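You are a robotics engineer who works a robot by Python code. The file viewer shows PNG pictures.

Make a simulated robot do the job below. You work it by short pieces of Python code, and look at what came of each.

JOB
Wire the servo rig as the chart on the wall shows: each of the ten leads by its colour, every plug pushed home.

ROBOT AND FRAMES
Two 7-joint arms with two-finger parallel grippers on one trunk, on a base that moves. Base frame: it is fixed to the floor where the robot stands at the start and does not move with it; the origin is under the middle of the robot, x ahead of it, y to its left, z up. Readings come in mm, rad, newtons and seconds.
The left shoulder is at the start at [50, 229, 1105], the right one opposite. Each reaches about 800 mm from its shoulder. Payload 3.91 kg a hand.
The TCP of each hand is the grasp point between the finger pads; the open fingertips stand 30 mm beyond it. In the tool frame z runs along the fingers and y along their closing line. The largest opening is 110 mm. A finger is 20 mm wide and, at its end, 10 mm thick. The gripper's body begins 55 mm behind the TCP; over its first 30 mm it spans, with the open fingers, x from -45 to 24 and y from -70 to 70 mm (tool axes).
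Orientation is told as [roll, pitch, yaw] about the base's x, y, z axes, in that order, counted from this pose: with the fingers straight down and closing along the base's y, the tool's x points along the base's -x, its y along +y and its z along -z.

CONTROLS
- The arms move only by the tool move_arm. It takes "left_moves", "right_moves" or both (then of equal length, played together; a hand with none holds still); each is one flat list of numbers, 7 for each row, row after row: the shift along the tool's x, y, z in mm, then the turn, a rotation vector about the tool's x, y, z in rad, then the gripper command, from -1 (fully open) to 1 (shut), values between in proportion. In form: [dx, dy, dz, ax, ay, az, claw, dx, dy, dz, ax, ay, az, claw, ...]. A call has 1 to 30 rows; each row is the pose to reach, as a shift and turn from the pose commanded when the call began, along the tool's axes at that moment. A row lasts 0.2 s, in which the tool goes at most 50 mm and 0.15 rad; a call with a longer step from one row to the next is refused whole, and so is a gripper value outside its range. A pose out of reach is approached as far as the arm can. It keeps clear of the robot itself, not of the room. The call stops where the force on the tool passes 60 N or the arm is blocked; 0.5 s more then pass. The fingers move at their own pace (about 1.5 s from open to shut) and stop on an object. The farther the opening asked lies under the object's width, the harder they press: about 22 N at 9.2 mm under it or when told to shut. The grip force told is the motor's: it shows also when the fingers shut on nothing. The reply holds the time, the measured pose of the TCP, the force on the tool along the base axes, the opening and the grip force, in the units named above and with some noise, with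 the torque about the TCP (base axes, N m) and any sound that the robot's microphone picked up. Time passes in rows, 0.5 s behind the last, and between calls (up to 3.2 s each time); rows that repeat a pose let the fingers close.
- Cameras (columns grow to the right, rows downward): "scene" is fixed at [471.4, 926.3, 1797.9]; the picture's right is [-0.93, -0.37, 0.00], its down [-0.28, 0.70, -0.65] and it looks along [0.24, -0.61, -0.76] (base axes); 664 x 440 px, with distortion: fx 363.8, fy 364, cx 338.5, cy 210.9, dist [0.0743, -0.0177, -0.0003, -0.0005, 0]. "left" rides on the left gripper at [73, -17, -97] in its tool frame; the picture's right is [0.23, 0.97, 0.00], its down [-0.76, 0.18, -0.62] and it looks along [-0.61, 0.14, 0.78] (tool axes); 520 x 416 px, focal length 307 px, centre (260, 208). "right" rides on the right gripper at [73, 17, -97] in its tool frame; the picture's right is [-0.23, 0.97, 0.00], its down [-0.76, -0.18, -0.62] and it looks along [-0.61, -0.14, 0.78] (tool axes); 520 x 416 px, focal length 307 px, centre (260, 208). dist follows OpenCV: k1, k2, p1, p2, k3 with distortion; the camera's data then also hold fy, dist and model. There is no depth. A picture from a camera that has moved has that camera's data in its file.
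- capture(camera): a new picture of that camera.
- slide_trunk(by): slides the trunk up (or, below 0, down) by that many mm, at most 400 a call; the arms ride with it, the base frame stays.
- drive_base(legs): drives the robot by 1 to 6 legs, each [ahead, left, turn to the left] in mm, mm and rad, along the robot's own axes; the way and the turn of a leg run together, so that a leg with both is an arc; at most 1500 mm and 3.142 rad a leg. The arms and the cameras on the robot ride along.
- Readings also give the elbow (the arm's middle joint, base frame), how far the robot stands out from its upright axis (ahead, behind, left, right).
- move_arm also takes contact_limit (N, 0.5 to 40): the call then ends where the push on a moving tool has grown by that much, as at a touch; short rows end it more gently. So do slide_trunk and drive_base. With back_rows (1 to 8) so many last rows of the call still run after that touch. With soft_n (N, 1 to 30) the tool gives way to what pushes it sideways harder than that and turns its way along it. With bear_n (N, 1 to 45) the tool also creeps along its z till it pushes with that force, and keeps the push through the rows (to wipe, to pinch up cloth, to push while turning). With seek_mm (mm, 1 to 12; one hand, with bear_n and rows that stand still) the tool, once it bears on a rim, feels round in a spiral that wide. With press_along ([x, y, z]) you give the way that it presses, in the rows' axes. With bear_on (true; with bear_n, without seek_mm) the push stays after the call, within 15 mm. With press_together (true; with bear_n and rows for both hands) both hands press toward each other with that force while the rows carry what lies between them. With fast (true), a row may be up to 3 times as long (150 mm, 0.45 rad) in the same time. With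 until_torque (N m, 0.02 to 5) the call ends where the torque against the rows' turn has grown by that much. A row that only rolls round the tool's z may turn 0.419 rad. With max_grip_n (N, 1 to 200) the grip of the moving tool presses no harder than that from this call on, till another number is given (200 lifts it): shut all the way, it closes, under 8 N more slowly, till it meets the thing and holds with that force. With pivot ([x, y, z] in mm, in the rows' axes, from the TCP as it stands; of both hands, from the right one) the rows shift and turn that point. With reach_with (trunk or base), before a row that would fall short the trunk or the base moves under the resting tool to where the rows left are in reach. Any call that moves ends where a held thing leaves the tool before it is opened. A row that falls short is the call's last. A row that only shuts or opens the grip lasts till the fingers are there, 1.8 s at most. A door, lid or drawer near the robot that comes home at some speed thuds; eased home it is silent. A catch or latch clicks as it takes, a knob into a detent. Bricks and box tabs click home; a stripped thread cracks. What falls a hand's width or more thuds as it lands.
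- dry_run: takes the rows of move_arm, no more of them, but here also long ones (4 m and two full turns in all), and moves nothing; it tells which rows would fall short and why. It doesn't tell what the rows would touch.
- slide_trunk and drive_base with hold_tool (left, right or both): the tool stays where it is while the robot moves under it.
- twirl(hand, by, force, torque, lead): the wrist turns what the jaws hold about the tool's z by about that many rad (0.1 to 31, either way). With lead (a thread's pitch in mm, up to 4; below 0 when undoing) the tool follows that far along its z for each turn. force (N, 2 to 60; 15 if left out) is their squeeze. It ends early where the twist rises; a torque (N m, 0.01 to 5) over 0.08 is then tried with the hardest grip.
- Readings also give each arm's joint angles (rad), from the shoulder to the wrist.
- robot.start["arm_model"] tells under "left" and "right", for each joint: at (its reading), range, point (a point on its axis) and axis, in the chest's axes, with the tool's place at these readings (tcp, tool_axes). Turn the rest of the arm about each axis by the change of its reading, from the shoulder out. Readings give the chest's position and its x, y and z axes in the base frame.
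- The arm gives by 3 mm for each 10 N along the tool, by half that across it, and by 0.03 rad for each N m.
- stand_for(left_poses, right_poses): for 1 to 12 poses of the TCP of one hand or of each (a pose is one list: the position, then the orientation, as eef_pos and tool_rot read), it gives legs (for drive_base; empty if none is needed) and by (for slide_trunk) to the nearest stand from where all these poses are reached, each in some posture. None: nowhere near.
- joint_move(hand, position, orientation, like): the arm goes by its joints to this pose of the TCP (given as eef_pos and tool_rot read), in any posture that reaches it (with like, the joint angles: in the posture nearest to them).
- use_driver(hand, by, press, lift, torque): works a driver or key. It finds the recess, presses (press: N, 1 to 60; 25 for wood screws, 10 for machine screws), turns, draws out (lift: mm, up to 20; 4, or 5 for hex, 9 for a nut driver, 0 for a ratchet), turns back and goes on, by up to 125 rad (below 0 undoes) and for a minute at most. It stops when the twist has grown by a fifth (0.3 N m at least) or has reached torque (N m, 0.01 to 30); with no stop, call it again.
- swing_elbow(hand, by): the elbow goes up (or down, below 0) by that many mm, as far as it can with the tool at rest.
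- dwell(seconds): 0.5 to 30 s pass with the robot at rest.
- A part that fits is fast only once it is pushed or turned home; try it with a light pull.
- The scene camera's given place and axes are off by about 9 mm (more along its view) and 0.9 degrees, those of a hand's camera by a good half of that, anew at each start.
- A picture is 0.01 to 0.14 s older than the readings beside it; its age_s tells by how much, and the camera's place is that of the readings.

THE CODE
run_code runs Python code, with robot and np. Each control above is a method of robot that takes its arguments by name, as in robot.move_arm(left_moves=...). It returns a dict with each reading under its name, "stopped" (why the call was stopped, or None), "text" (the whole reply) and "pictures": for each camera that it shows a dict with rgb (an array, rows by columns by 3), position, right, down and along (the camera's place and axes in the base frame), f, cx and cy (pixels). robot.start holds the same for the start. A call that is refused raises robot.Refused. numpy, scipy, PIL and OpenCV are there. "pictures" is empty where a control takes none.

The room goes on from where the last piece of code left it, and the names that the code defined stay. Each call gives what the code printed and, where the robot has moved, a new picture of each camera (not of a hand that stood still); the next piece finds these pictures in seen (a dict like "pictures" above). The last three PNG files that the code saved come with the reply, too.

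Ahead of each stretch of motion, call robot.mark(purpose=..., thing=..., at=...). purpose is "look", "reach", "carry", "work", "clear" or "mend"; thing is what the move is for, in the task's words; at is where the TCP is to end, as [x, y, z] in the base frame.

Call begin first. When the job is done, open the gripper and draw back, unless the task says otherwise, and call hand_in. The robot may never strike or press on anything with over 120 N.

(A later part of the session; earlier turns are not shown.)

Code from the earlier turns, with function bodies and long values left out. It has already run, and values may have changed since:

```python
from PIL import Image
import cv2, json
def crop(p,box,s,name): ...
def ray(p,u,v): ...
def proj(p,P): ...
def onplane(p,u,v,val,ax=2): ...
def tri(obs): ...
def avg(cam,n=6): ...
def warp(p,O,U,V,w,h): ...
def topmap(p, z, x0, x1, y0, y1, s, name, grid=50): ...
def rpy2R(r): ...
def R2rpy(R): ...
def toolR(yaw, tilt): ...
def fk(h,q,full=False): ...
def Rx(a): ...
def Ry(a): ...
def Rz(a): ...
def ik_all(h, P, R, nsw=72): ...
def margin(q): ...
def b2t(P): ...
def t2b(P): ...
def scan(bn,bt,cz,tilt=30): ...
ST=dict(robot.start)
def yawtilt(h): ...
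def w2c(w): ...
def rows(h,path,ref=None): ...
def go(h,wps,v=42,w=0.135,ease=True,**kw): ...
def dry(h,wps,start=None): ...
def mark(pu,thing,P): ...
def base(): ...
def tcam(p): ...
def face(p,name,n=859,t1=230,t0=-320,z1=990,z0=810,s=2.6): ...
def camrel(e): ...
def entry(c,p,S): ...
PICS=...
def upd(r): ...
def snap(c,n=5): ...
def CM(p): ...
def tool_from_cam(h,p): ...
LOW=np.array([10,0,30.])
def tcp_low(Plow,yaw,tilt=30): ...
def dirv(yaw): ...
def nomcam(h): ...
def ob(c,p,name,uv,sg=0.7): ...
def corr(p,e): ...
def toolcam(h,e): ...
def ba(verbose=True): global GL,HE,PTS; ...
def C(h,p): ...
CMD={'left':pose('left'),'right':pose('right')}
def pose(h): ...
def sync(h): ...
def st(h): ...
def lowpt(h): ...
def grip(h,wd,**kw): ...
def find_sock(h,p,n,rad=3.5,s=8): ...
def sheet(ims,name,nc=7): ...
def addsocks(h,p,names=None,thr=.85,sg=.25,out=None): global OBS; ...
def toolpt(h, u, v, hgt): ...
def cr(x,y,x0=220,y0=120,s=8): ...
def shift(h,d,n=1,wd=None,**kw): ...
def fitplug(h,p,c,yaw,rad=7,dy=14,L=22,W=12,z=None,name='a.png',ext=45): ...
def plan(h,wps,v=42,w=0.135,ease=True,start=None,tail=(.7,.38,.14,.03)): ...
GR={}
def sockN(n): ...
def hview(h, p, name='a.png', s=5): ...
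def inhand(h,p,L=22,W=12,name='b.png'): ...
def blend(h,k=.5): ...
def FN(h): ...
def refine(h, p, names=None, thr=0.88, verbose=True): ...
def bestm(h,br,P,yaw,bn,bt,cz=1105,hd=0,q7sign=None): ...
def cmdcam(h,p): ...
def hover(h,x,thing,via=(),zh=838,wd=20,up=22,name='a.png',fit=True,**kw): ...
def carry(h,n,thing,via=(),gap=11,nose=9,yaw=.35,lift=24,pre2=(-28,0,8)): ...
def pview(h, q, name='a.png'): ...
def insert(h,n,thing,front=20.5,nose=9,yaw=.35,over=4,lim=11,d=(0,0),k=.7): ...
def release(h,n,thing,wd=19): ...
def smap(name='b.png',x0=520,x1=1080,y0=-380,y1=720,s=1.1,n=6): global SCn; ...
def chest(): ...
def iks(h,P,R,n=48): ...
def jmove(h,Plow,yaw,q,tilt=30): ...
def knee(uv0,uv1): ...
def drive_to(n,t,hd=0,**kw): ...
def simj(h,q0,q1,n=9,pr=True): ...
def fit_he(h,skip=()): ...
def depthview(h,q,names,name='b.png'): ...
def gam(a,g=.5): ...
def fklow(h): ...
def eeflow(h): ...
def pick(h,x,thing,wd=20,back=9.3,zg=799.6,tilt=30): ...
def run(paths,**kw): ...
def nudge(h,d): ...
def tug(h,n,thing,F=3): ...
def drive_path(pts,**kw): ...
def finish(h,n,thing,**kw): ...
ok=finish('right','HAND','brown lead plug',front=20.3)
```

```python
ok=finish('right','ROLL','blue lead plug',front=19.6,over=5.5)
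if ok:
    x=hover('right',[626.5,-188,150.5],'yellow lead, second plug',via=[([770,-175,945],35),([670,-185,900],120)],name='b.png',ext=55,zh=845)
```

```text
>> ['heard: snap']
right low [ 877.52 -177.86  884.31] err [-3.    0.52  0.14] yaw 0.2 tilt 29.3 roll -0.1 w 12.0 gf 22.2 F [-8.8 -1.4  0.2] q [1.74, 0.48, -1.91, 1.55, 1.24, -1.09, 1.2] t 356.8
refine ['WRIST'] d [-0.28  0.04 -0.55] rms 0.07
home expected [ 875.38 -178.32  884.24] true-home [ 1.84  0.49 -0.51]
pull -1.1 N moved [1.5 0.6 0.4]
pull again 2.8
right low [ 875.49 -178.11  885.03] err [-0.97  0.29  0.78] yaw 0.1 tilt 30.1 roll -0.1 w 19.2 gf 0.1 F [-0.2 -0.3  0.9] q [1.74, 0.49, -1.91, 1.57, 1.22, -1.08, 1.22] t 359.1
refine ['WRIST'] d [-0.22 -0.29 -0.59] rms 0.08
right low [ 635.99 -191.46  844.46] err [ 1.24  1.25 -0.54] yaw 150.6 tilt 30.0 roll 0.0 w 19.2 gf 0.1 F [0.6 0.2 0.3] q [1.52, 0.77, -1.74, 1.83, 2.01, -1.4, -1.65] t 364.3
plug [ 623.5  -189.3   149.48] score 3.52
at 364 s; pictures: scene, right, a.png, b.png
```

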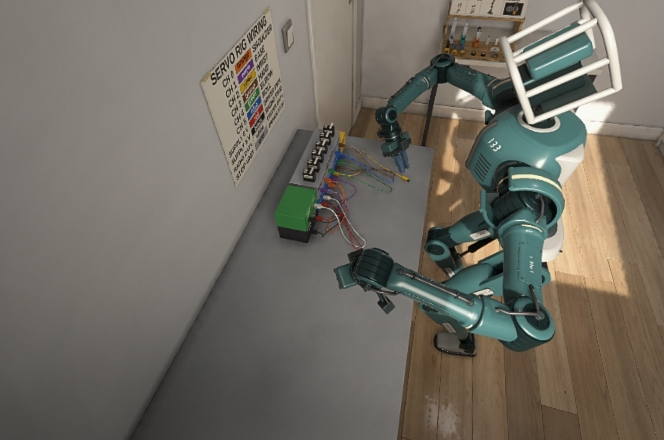

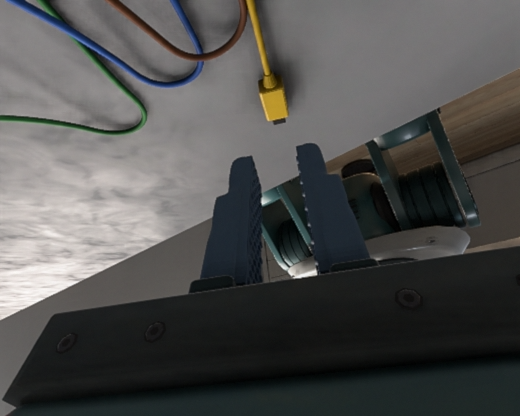

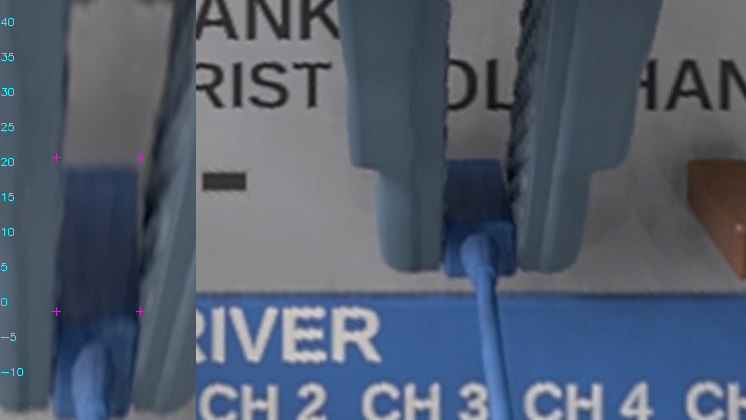

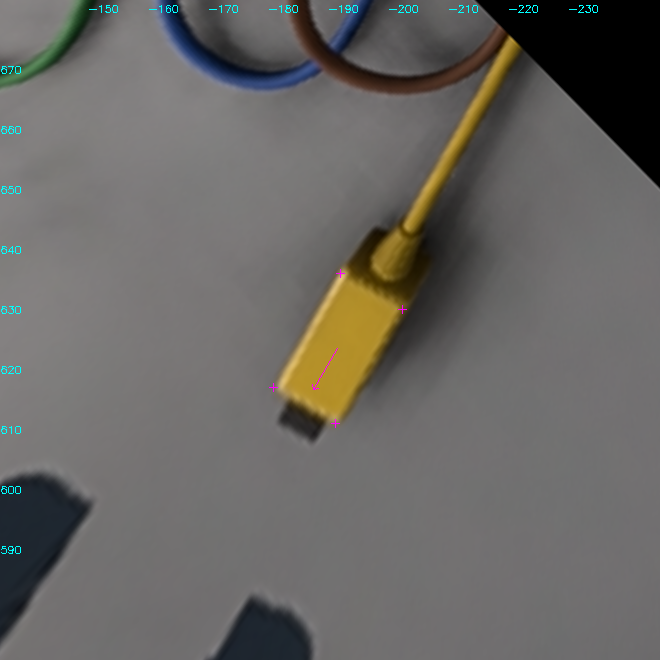

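```python
if pick('right',x,'yellow lead, second plug') and GR['right']['w']<13:
    l0=CMD['right'][0]+CMD['right'][1]@LOW
    carry('right','WRIST','yellow lead plug to WRIST',via=[(l0+[0,-8,20],147),([660,-215,885],125),([735,-165,935],72),([795,-131,912],22)],lift=0,nose=9,pre2=(-22,0,8))
```

```text
right low [ 632.19 -193.71  801.16] err [0.72 0.15 1.53] yaw 149.3 tilt 30.2 roll -0.2 w 19.2 gf 0.0 F [ 0.3 -0.7  0. ] q [1.46, 0.76, -1.8, 1.81, 1.96, -1.32, -1.68] t 366.0
grasp z 800.4 (800.8) fz -0.1 w 12.0
right low [ 857.2  -126.89  884.82] err [0.72 1.39 0.36] yaw 0.4 tilt 30.2 roll 0.1 w 12.0 gf 21.9 F [ 0.6 -0.3 -0.4] q [1.75, 0.38, -1.91, 1.59, 1.21, -1.12, 1.34] t 371.6
no sockets
true low [ 857.2  -126.89  884.82] cmd [ 856.39 -128.34  884.44]
at 372 s; pictures: scene, right, a.png
```

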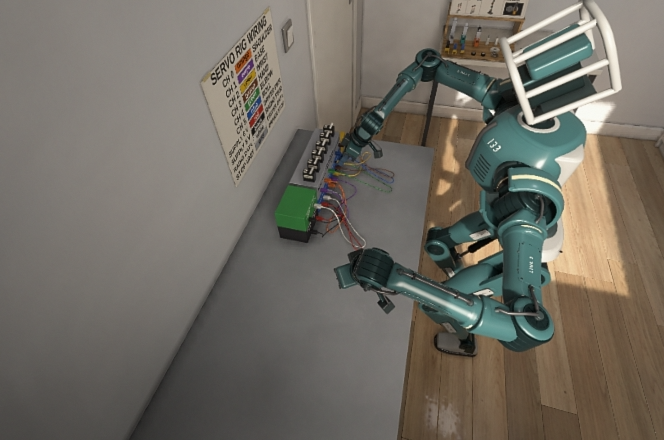

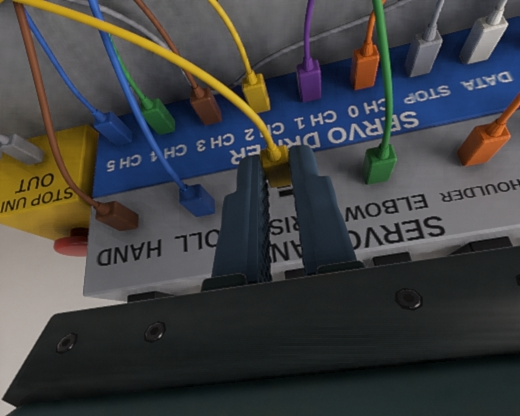

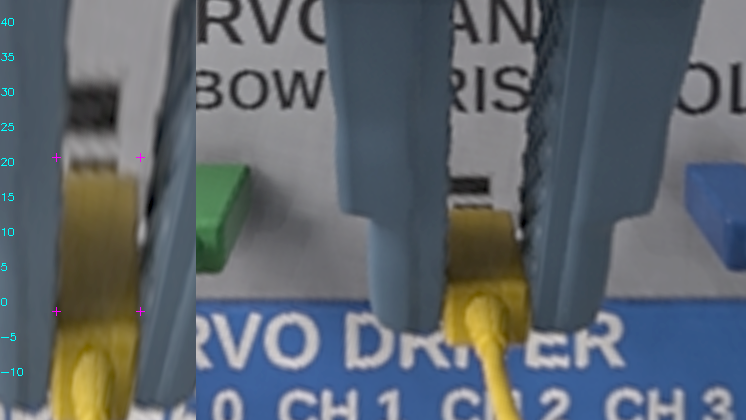

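```python
nudge('right',[-.6,-2.15,-.3]); GR['right']['z']=800.6
ok=finish('right','WRIST','yellow lead plug',front=18.8,over=5.5)
```

```text
>> ['heard: snap']
right low [ 876.5  -128.    884.67] err [-4.37  0.2   0.13] yaw 0.4 tilt 29.0 roll 0.0 w 12.0 gf 22.2 F [-8.7 -0.9  0.7] q [1.74, 0.34, -1.91, 1.47, 1.27, -1.1, 1.25] t 373.8
no sockets
home expected [ 875.89 -128.26  884.64] true-home [0.61 0.26 0.02]
pull -0.6 N moved [ 0.4 -1.5  0.5]
pull again 2.4
right low [ 876.2  -127.22  883.69] err [-0.67  0.97 -0.94] yaw 0.5 tilt 29.8 roll 0.1 w 19.0 gf 0.1 F [ 0.4  0.1 -0.1] q [1.74, 0.35, -1.92, 1.49, 1.25, -1.1, 1.27] t 376.0
no sockets
at 376 s; pictures: scene, right, a.png
```

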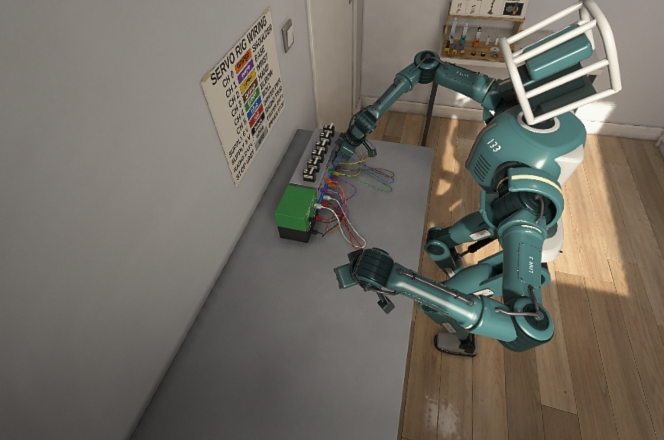

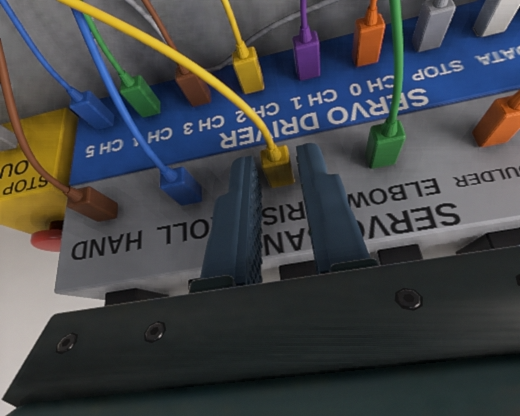

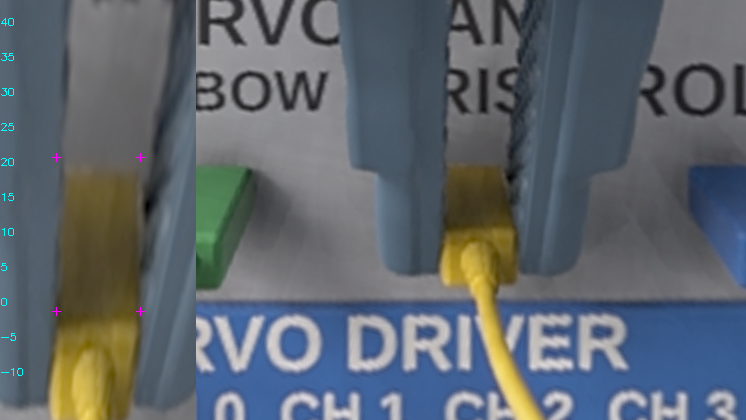

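```python
def pic(h,t): 
    c=[e for e in PICS if e['cam']==h and abs(e['t']-t)<.16]; return c[-1]['p']
print([(e['cam'][0],e['t']) for e in PICS])
def facepatch(h,p,n,s=10,W_=45,up=48,dn=32):
    P=PTS[n]; return warp(C(h,p),[P[0]+GL[2]/1000*W_,P[1]+W_,P[2]+up],np.array([-GL[2]/1000,-1,0])/s,[0,0,-1/s],2*W_*s,(up+dn)*s)
def align(ref,im,mask,mode=cv2.MOTION_AFFINE):
    f=lambda a: cv2.GaussianBlur(a.astype(np.float32).mean(2),(0,0),3)
    M=np.eye(2,3,dtype=np.float32); cc,M=cv2.findTransformECC(f(ref),f(im),M,mode,(3,100,1e-6),mask,5)
    return cv2.warpAffine(im,M,ref.shape[1::-1],flags=cv2.INTER_CUBIC|cv2.WARP_INVERSE_MAP),cc,M
out=[]
for n,t0,t1 in (('SHOULDER',238.0,239.5),('ELBOW',129.8,131.2),('BASE',258.0,260.4)):
    a=facepatch('left',pic('left',t0),n,W_=70); b=facepatch('left',pic('left',t1),n,W_=70)
    m=np.zeros(a.shape[:2],np.uint8); m[180:400,1020:1390]=1; m[180:400,10:130]=1; m[660:790,:]=1; m[660:790,420:1000]=0
    b2,cc,M=align(a,b,m,cv2.MOTION_TRANSLATION); print(n,cc,M[:,2]/10)
    out+=[gam(a[380:730,600:780],.7),gam(b2[380:730,600:780],.7)]
im=np.hstack(out); im[::50,::4]=(0,255,255); Image.fromarray(im).save('a.png')
```

```text
[('r', 0.0), ('l', 0.0), ('r', 2.1), ('l', 2.1), ('r', 4.7), ('r', 9.9), ('r', 11.3), ('r', 13.8), ('r', 14.6), ('r', 19.5), ('r', 22.5), ('r', 23.7), ('r', 29.8), ('r', 29.8), ('r', 31.9), ('r', 37.0), ('r', 40.4), ('r', 42.9), ('r', 48.1), ('r', 50.0), ('r', 55.4), ('r', 57.4), ('r', 59.2), ('r', 66.4), ('r', 69.1), ('r', 72.9), ('r', 75.1), ('r', 76.8), ('r', 81.9), ('r', 83.8), ('r', 88.7), ('r', 91.1), ('r', 92.7), ('l', 100.2), ('l', 103.4), ('l', 109.7), ('l', 112.4), ('l', 115.9), ('l', 118.1), ('l', 119.8), ('l', 122.9), ('l', 125.0), ('l', 127.5), ('l', 129.8), ('l', 131.2), ('r', 131.2), ('l', 136.5), ('l',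 138.5), ('l', 143.9), ('l', 146.2), ('l', 147.8), ('l', 151.5), ('l', 153.4), ('l', 157.1), ('l', 159.4), ('l', 161.0), ('l', 164.7), ('l', 166.8), ('l', 170.7), ('l', 172.9), ('l', 175.3), ('l', 180.7), ('l', 182.6), ('l', 187.8), ('l', 190.0), ('l', 191.7), ('l', 199.9), ('l', 201.8), ('l', 206.0), ('l', 208.2), ('l', 209.1), ('l', 210.7), ('l', 214.0), ('l', 216.5), ('l', 220.0), ('l', 222.6), ('l', 224.1), ('r', 224.1), ('l', 228.8), ('l', 230.7), ('l', 235.6), ('l', 238.0), ('l', 239.5), ('l', 246.6), ('l', 248.6), ('l', 255.6), ('l', 258.0), ('l', 260.4), ('l', 268.2), ('l', 270.1), ('l', 280.1), ('l', 284.2), ('l', 286.1), ('l', 294.5), ('r', 294.5), ('l', 299.6), ('l', 302.1), ('l', 309.7), ('l', 311.6), ('l', 321.5), ('r', 321.5), ('l', 323.6), ('l', 326.8), ('r', 332.1), ('r', 333.9), ('r', 337.4), ('r', 339.8), ('r', 341.5), ('r', 347.1), ('r', 349.0), ('r', 354.7), ('r', 356.8), ('r', 359.1), ('r', 364.3), ('r', 366.6), ('r', 371.6), ('r', 373.8), ('r', 376.0)]
SHOULDER 0.9680258120790258 [ 0.02 -1.4 ]
ELBOW 0.8627656434617818 [-0.24 -2.03]
BASE 0.9607801448455373 [-1.18  1.48]
at 376 s; pictures: a.png
```

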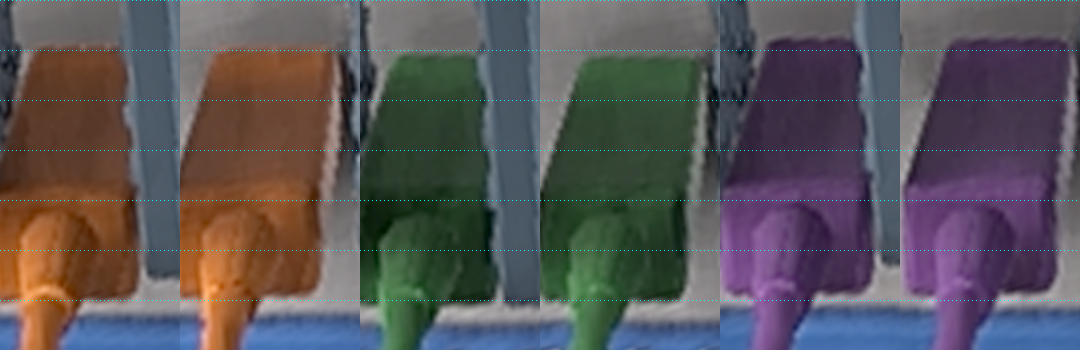

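```python
out=[]
for n,t0,t1 in (('DATA',208.2,210.7),('CH5',299.6,302.1),('CH3',323.6,326.8)):
    a=facepatch('left',pic('left',t0),n,W_=70); b=facepatch('left',pic('left',t1),n,W_=70)
    m=np.zeros(a.shape[:2],np.uint8); m[180:400,1020:1390]=1; m[180:400,10:200]=1
    b2,cc,M=align(a,b,m,cv2.MOTION_TRANSLATION); print(n,cc,M[:,2]/10)
    out+=[gam(a[380:730,600:780],.6),gam(b2[380:730,600:780],.6)]
im=np.hstack(out); im[::50,::4]=(0,255,255); Image.fromarray(im).save('a.png')
views=[('left',294.5),('right',22.5),('left',115.9),('left',299.6),('right',337.4),('right',354.7)]
ref=facepatch('left',pic(*views[0]),'OUT',W_=40,up=45,dn=40); AL=[]
for h,t in views:
    b=facepatch(h,pic(h,t),'OUT',W_=40,up=45,dn=40); m=np.zeros(b.shape[:2],np.uint8); m[50:340,40:760]=1
    if t==22.5: m[:]=0; m[50:340,360:500]=1
    m[b.sum(2)==0]=0
    b2,cc,M=align(ref,b,m,cv2.MOTION_TRANSLATION if t==22.5 else cv2.MOTION_AFFINE); q=C(h,pic(h,t))
    print(h,t,'cc %.3f'%cc,(M@[400,450,1]-[400,450])/10,'cam',q['position']-PTS['OUT']); AL.append(b2)
ims=[gam(b[330:800,230:660],.6).copy() for b in AL]
for im in ims: im[20::50,::5]=(0,255,255); im[::5,20::50]=(0,255,255)
sheet(ims,'b.png',3)
```

```text
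DATA 0.9910028153170102 [0.8  0.76]
CH5 0.989791607420875 [-0.77 -0.09]
CH3 0.8998521361883387 [-1.51  1.2 ]
left 294.5 cc 1.000 [ 0. -0.] cam [-153.37   53.42   73.4 ]
right 22.5 cc 0.879 [-1.37  1.59] cam [-144.76    8.53   72.2 ]
left 115.9 cc 0.422 [0.81 0.19] cam [-153.49   88.92   73.5 ]
left 299.6 cc 0.978 [-1.82 -0.46] cam [-133.21   53.34   75.64]
right 337.4 cc 0.931 [-2.12 -0.44] cam [-163.91   87.    139.  ]
right 354.7 cc 0.914 [-2.25  0.42] cam [-164.4   136.56  136.85]
at 376 s; pictures: a.png, b.png
```

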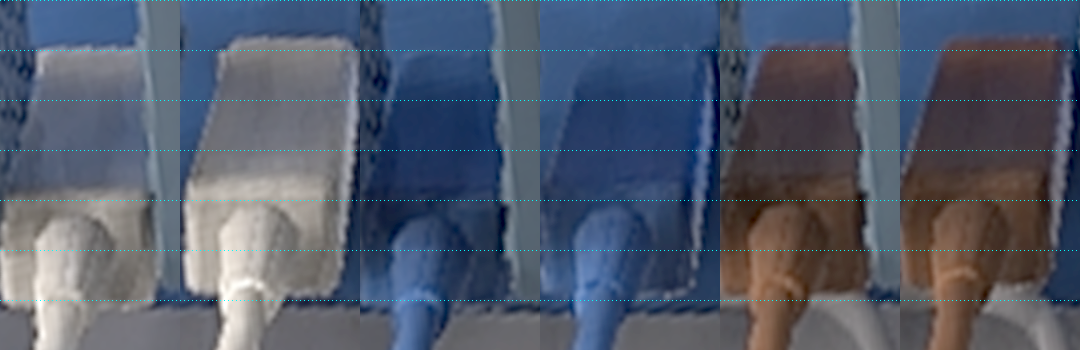

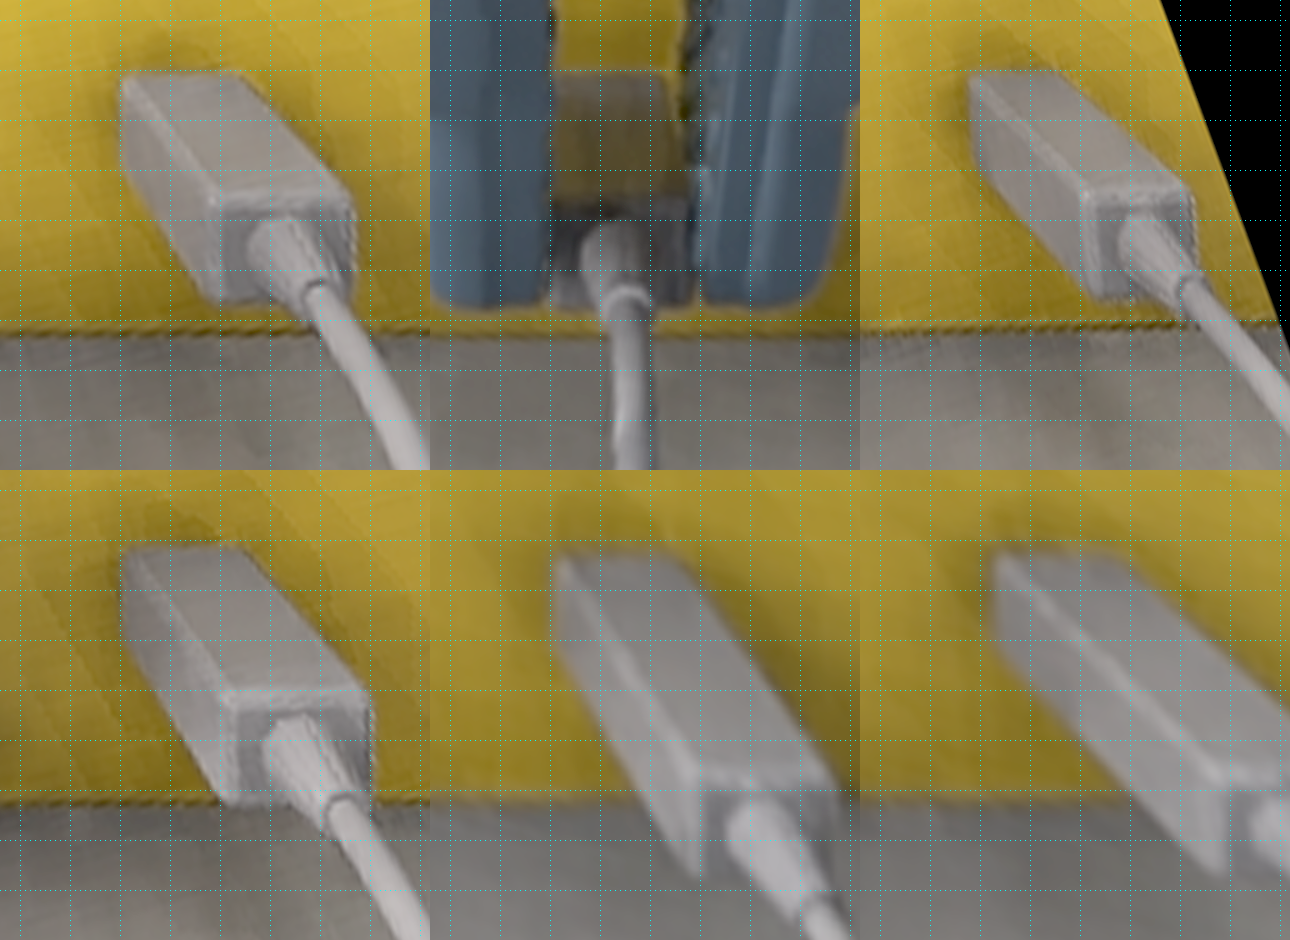

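```python
l0=CMD['right'][0]+CMD['right'][1]@LOW
end=tcp_low([670,-190,1030],0,25)
mark('clear','yellow lead plug at WRIST',end)
r=go('right',[(tcp_low(l0+[-8,0,26],0),0,30),(tcp_low([790,-145,965],0),0,30,30),(end,0,25,100)])
print(r['stopped'])
```

```text
right low [ 670.84 -189.94 1032.37] err [0.82 0.11 2.36] yaw -0.0 tilt 25.0 roll -0.1 w 99.7 gf 0.0 F [-0.9 -0.3  0.8] q [2.16, 0.75, -1.72, 2.24, 1.63, -1.47, 1.48] t 378.8
None
at 379 s; pictures: scene, right
```

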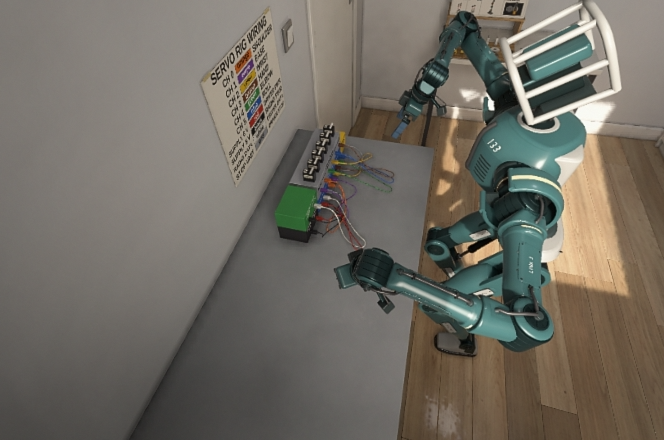

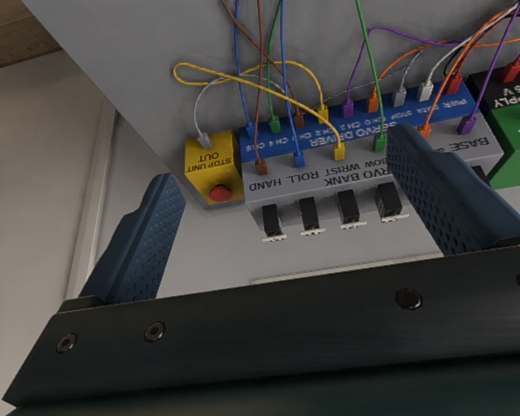

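```python
from PIL import Image
pr=snap('right',8); pl=snap('left',8)
def up(p,name,k=3,rot=True,box=None):
    im=Image.fromarray(np.clip(p['rgb'],0,255).astype(np.uint8))
    if box: im=im.crop(box)
    if rot: im=im.rotate(180)
    im=im.resize((im.width*k,im.height*k),Image.LANCZOS); im.save(name)
up(pr,'a.png',4,True,(150,0,520,250))
up(pl,'b.png',3,True)
ps=avg('scene',8)
up(ps,'c.png',7,False,(260,110,420,270))
```

```text
at 379 s; pictures: a.png, b.png, c.png
```

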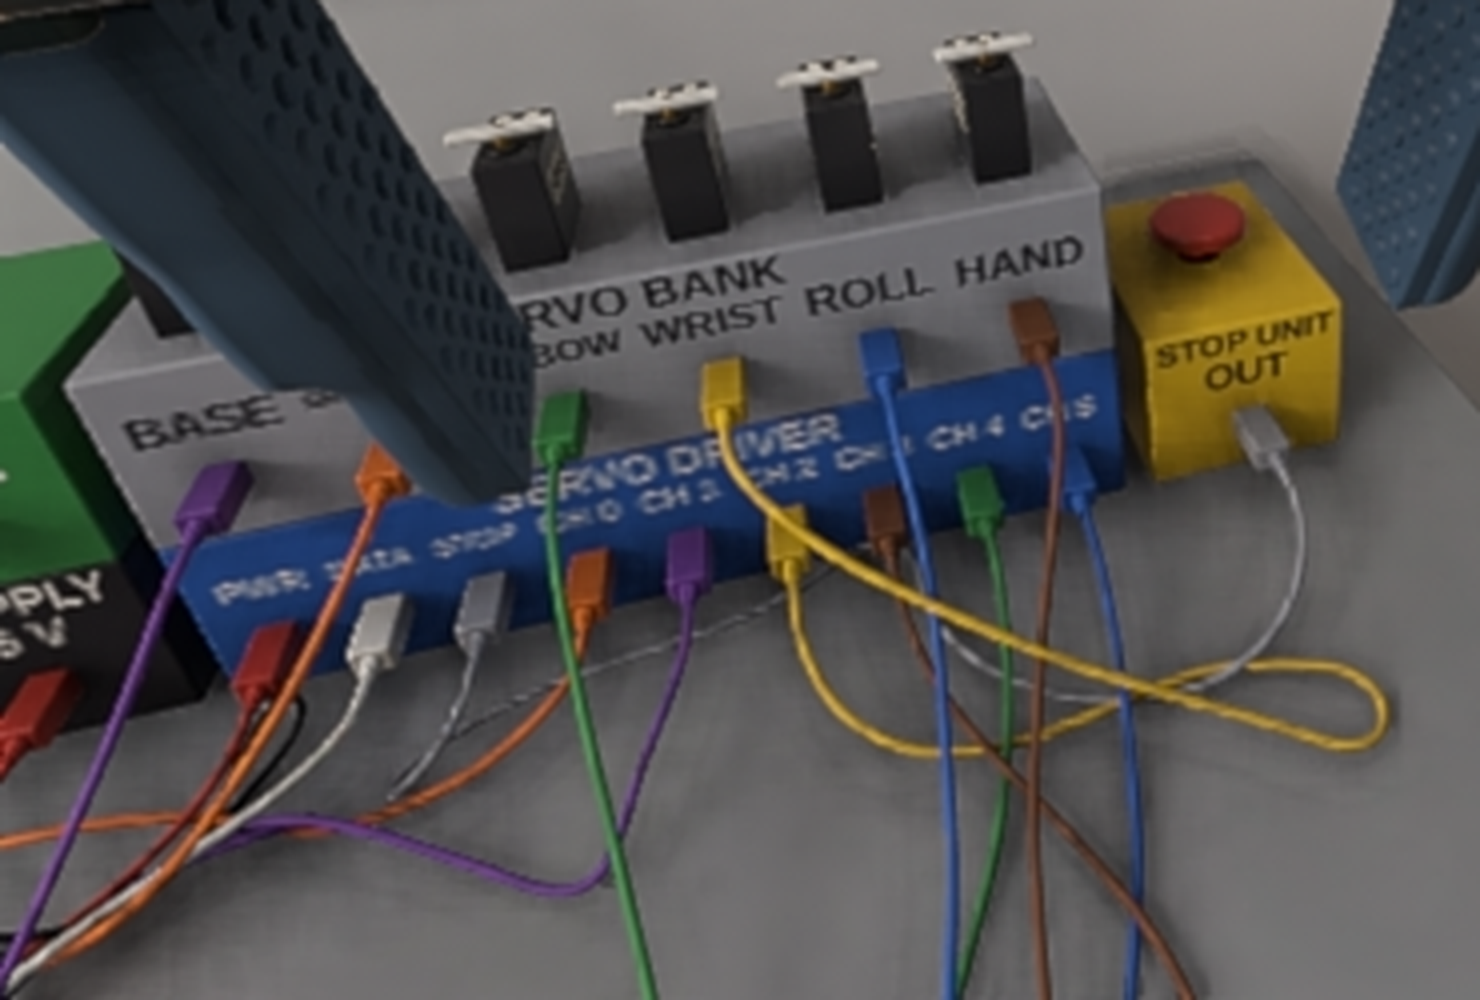

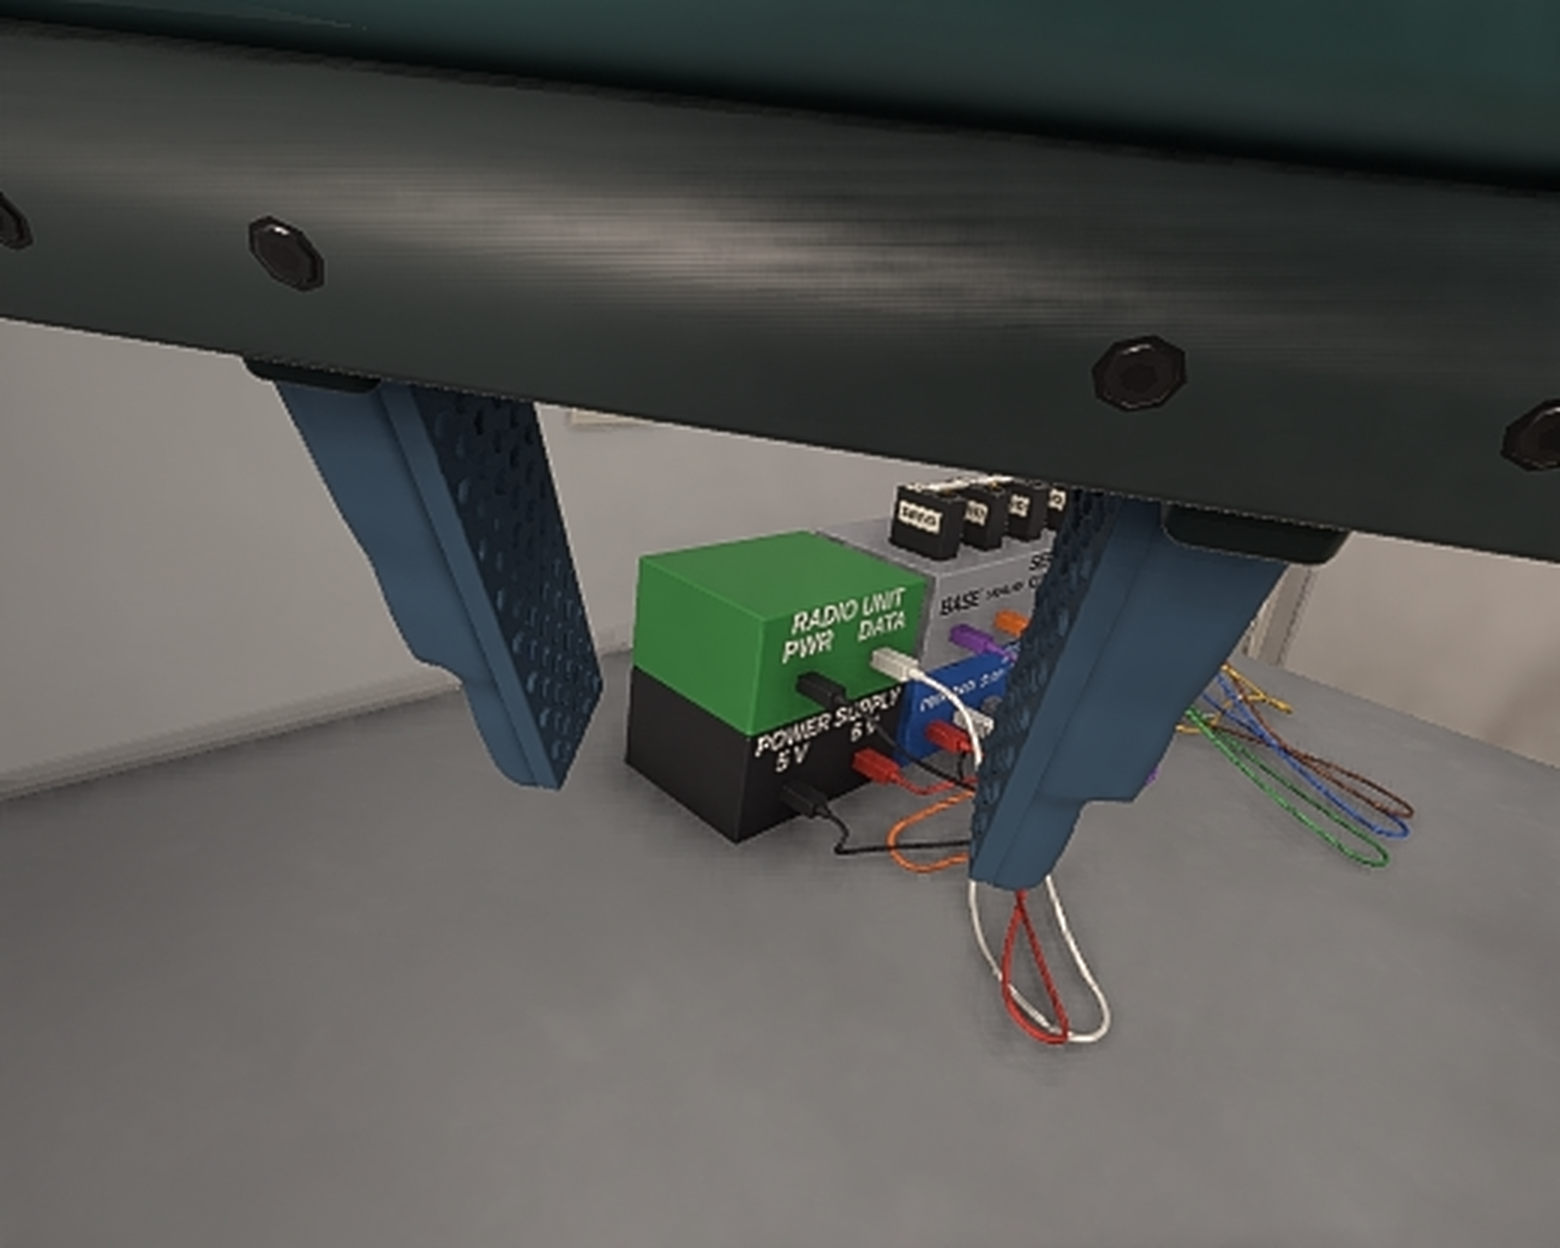

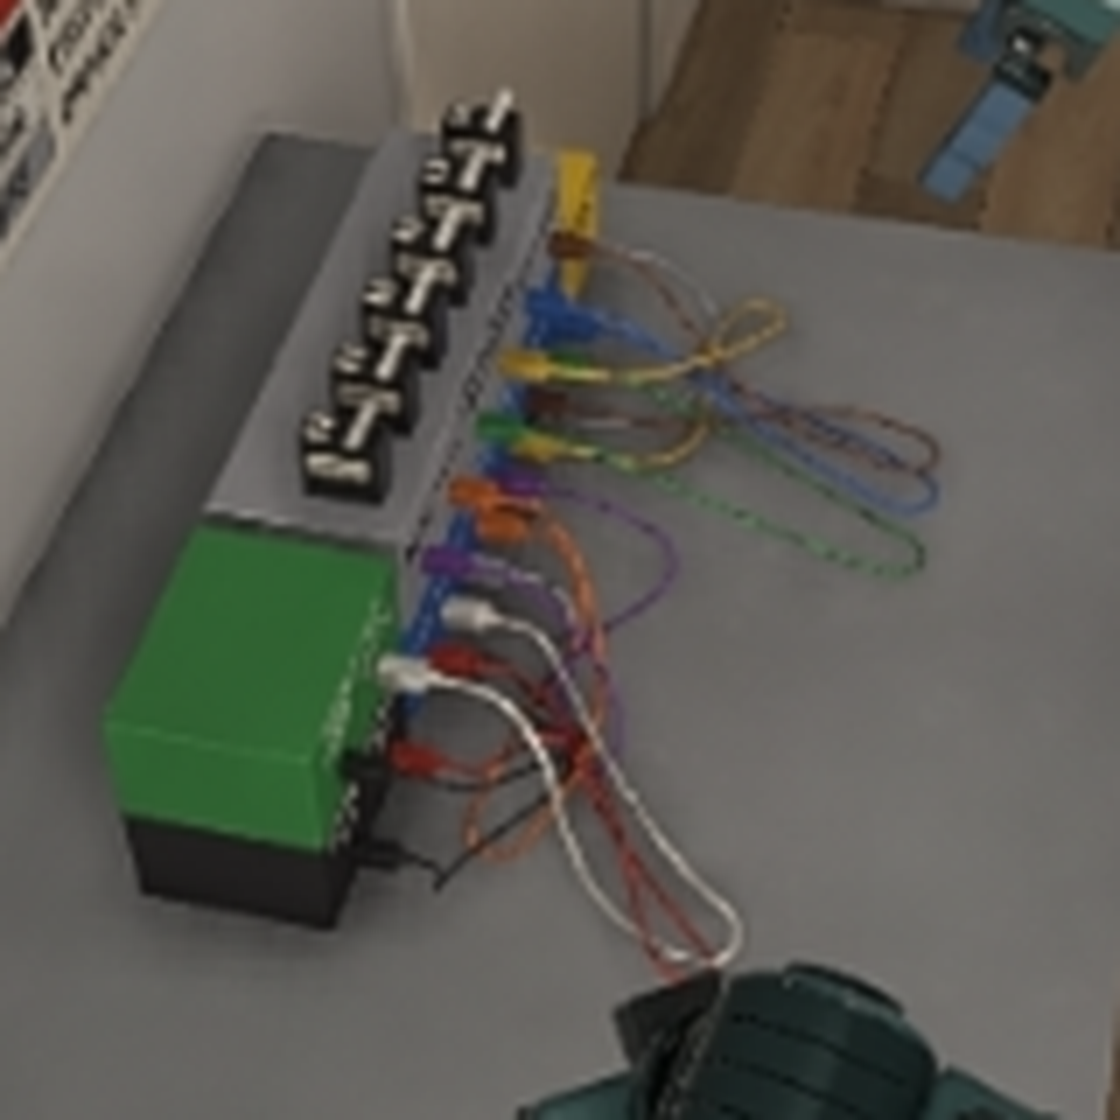

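```python
c=C('right',pr)
im1=face(c,None,n=876,t1=130,t0=-340,z1=930,z0=790,s=3.4)
for k,P in PTS.items():
    u=int((130-P[1])*3.4); v=int((930-P[2])*3.4)
    cv2.drawMarker(im1,(u,v),(255,255,255),cv2.MARKER_CROSS,10,1)
Image.fromarray(im1).save('a.png')
im=Image.fromarray(np.clip(ps['rgb'],0,255).astype(np.uint8))
src=np.float32([[201,83],[269,6],[284,107],[235,187]])
M=cv2.getPerspectiveTransform(src,np.float32([[0,0],[1000,0],[1000,900],[0,900]]))
Image.fromarray(cv2.warpPerspective(np.array(im),M,(1000,900),flags=cv2.INTER_LANCZOS4)).save('b.png')
```

```text
at 379 s; pictures: a.png, b.png
```

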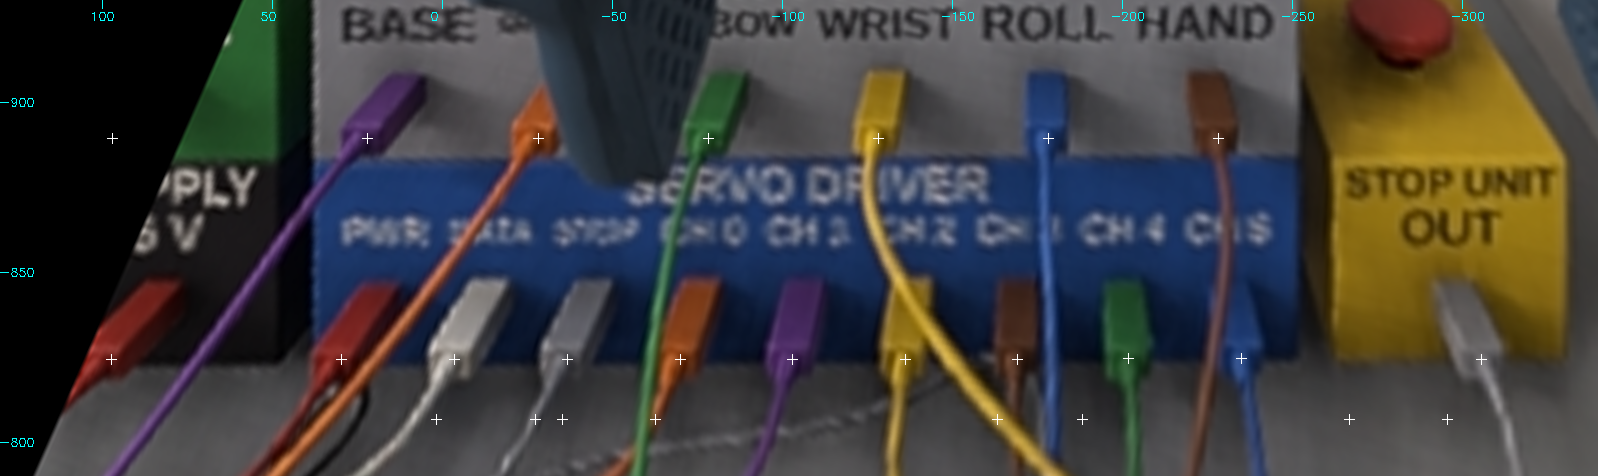

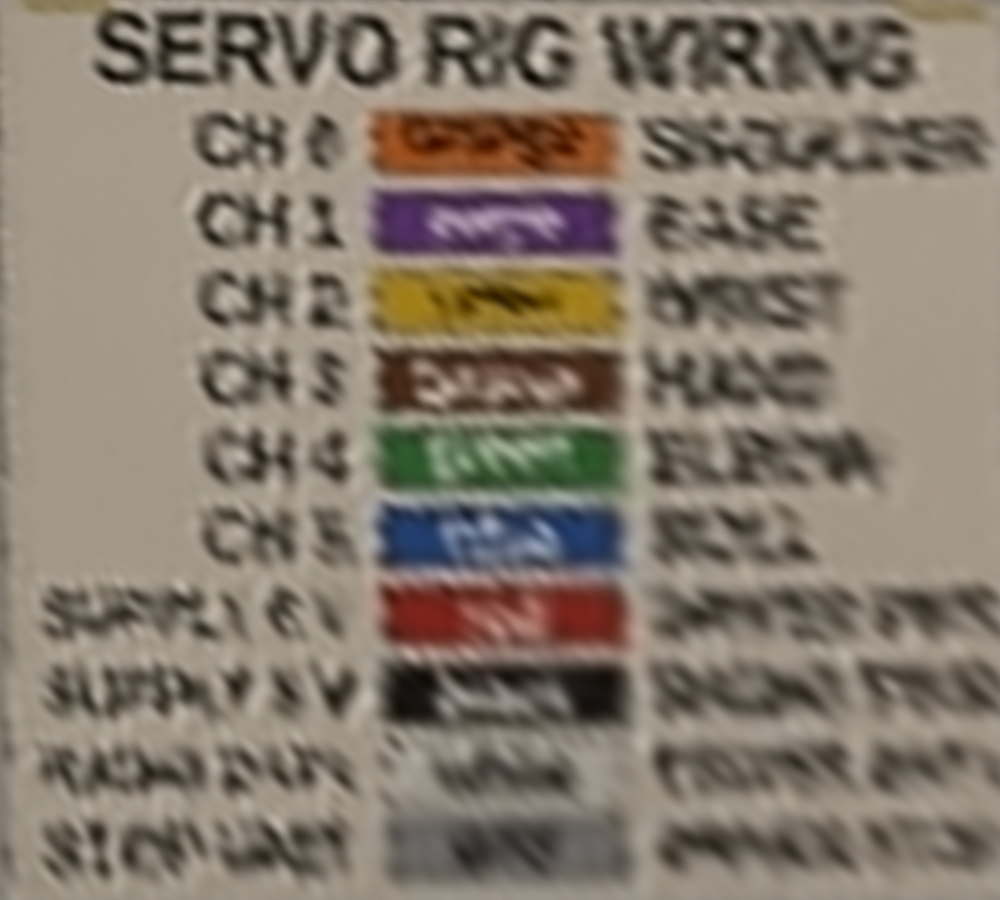

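Request:
hand_in()

```text
Handed in.
```

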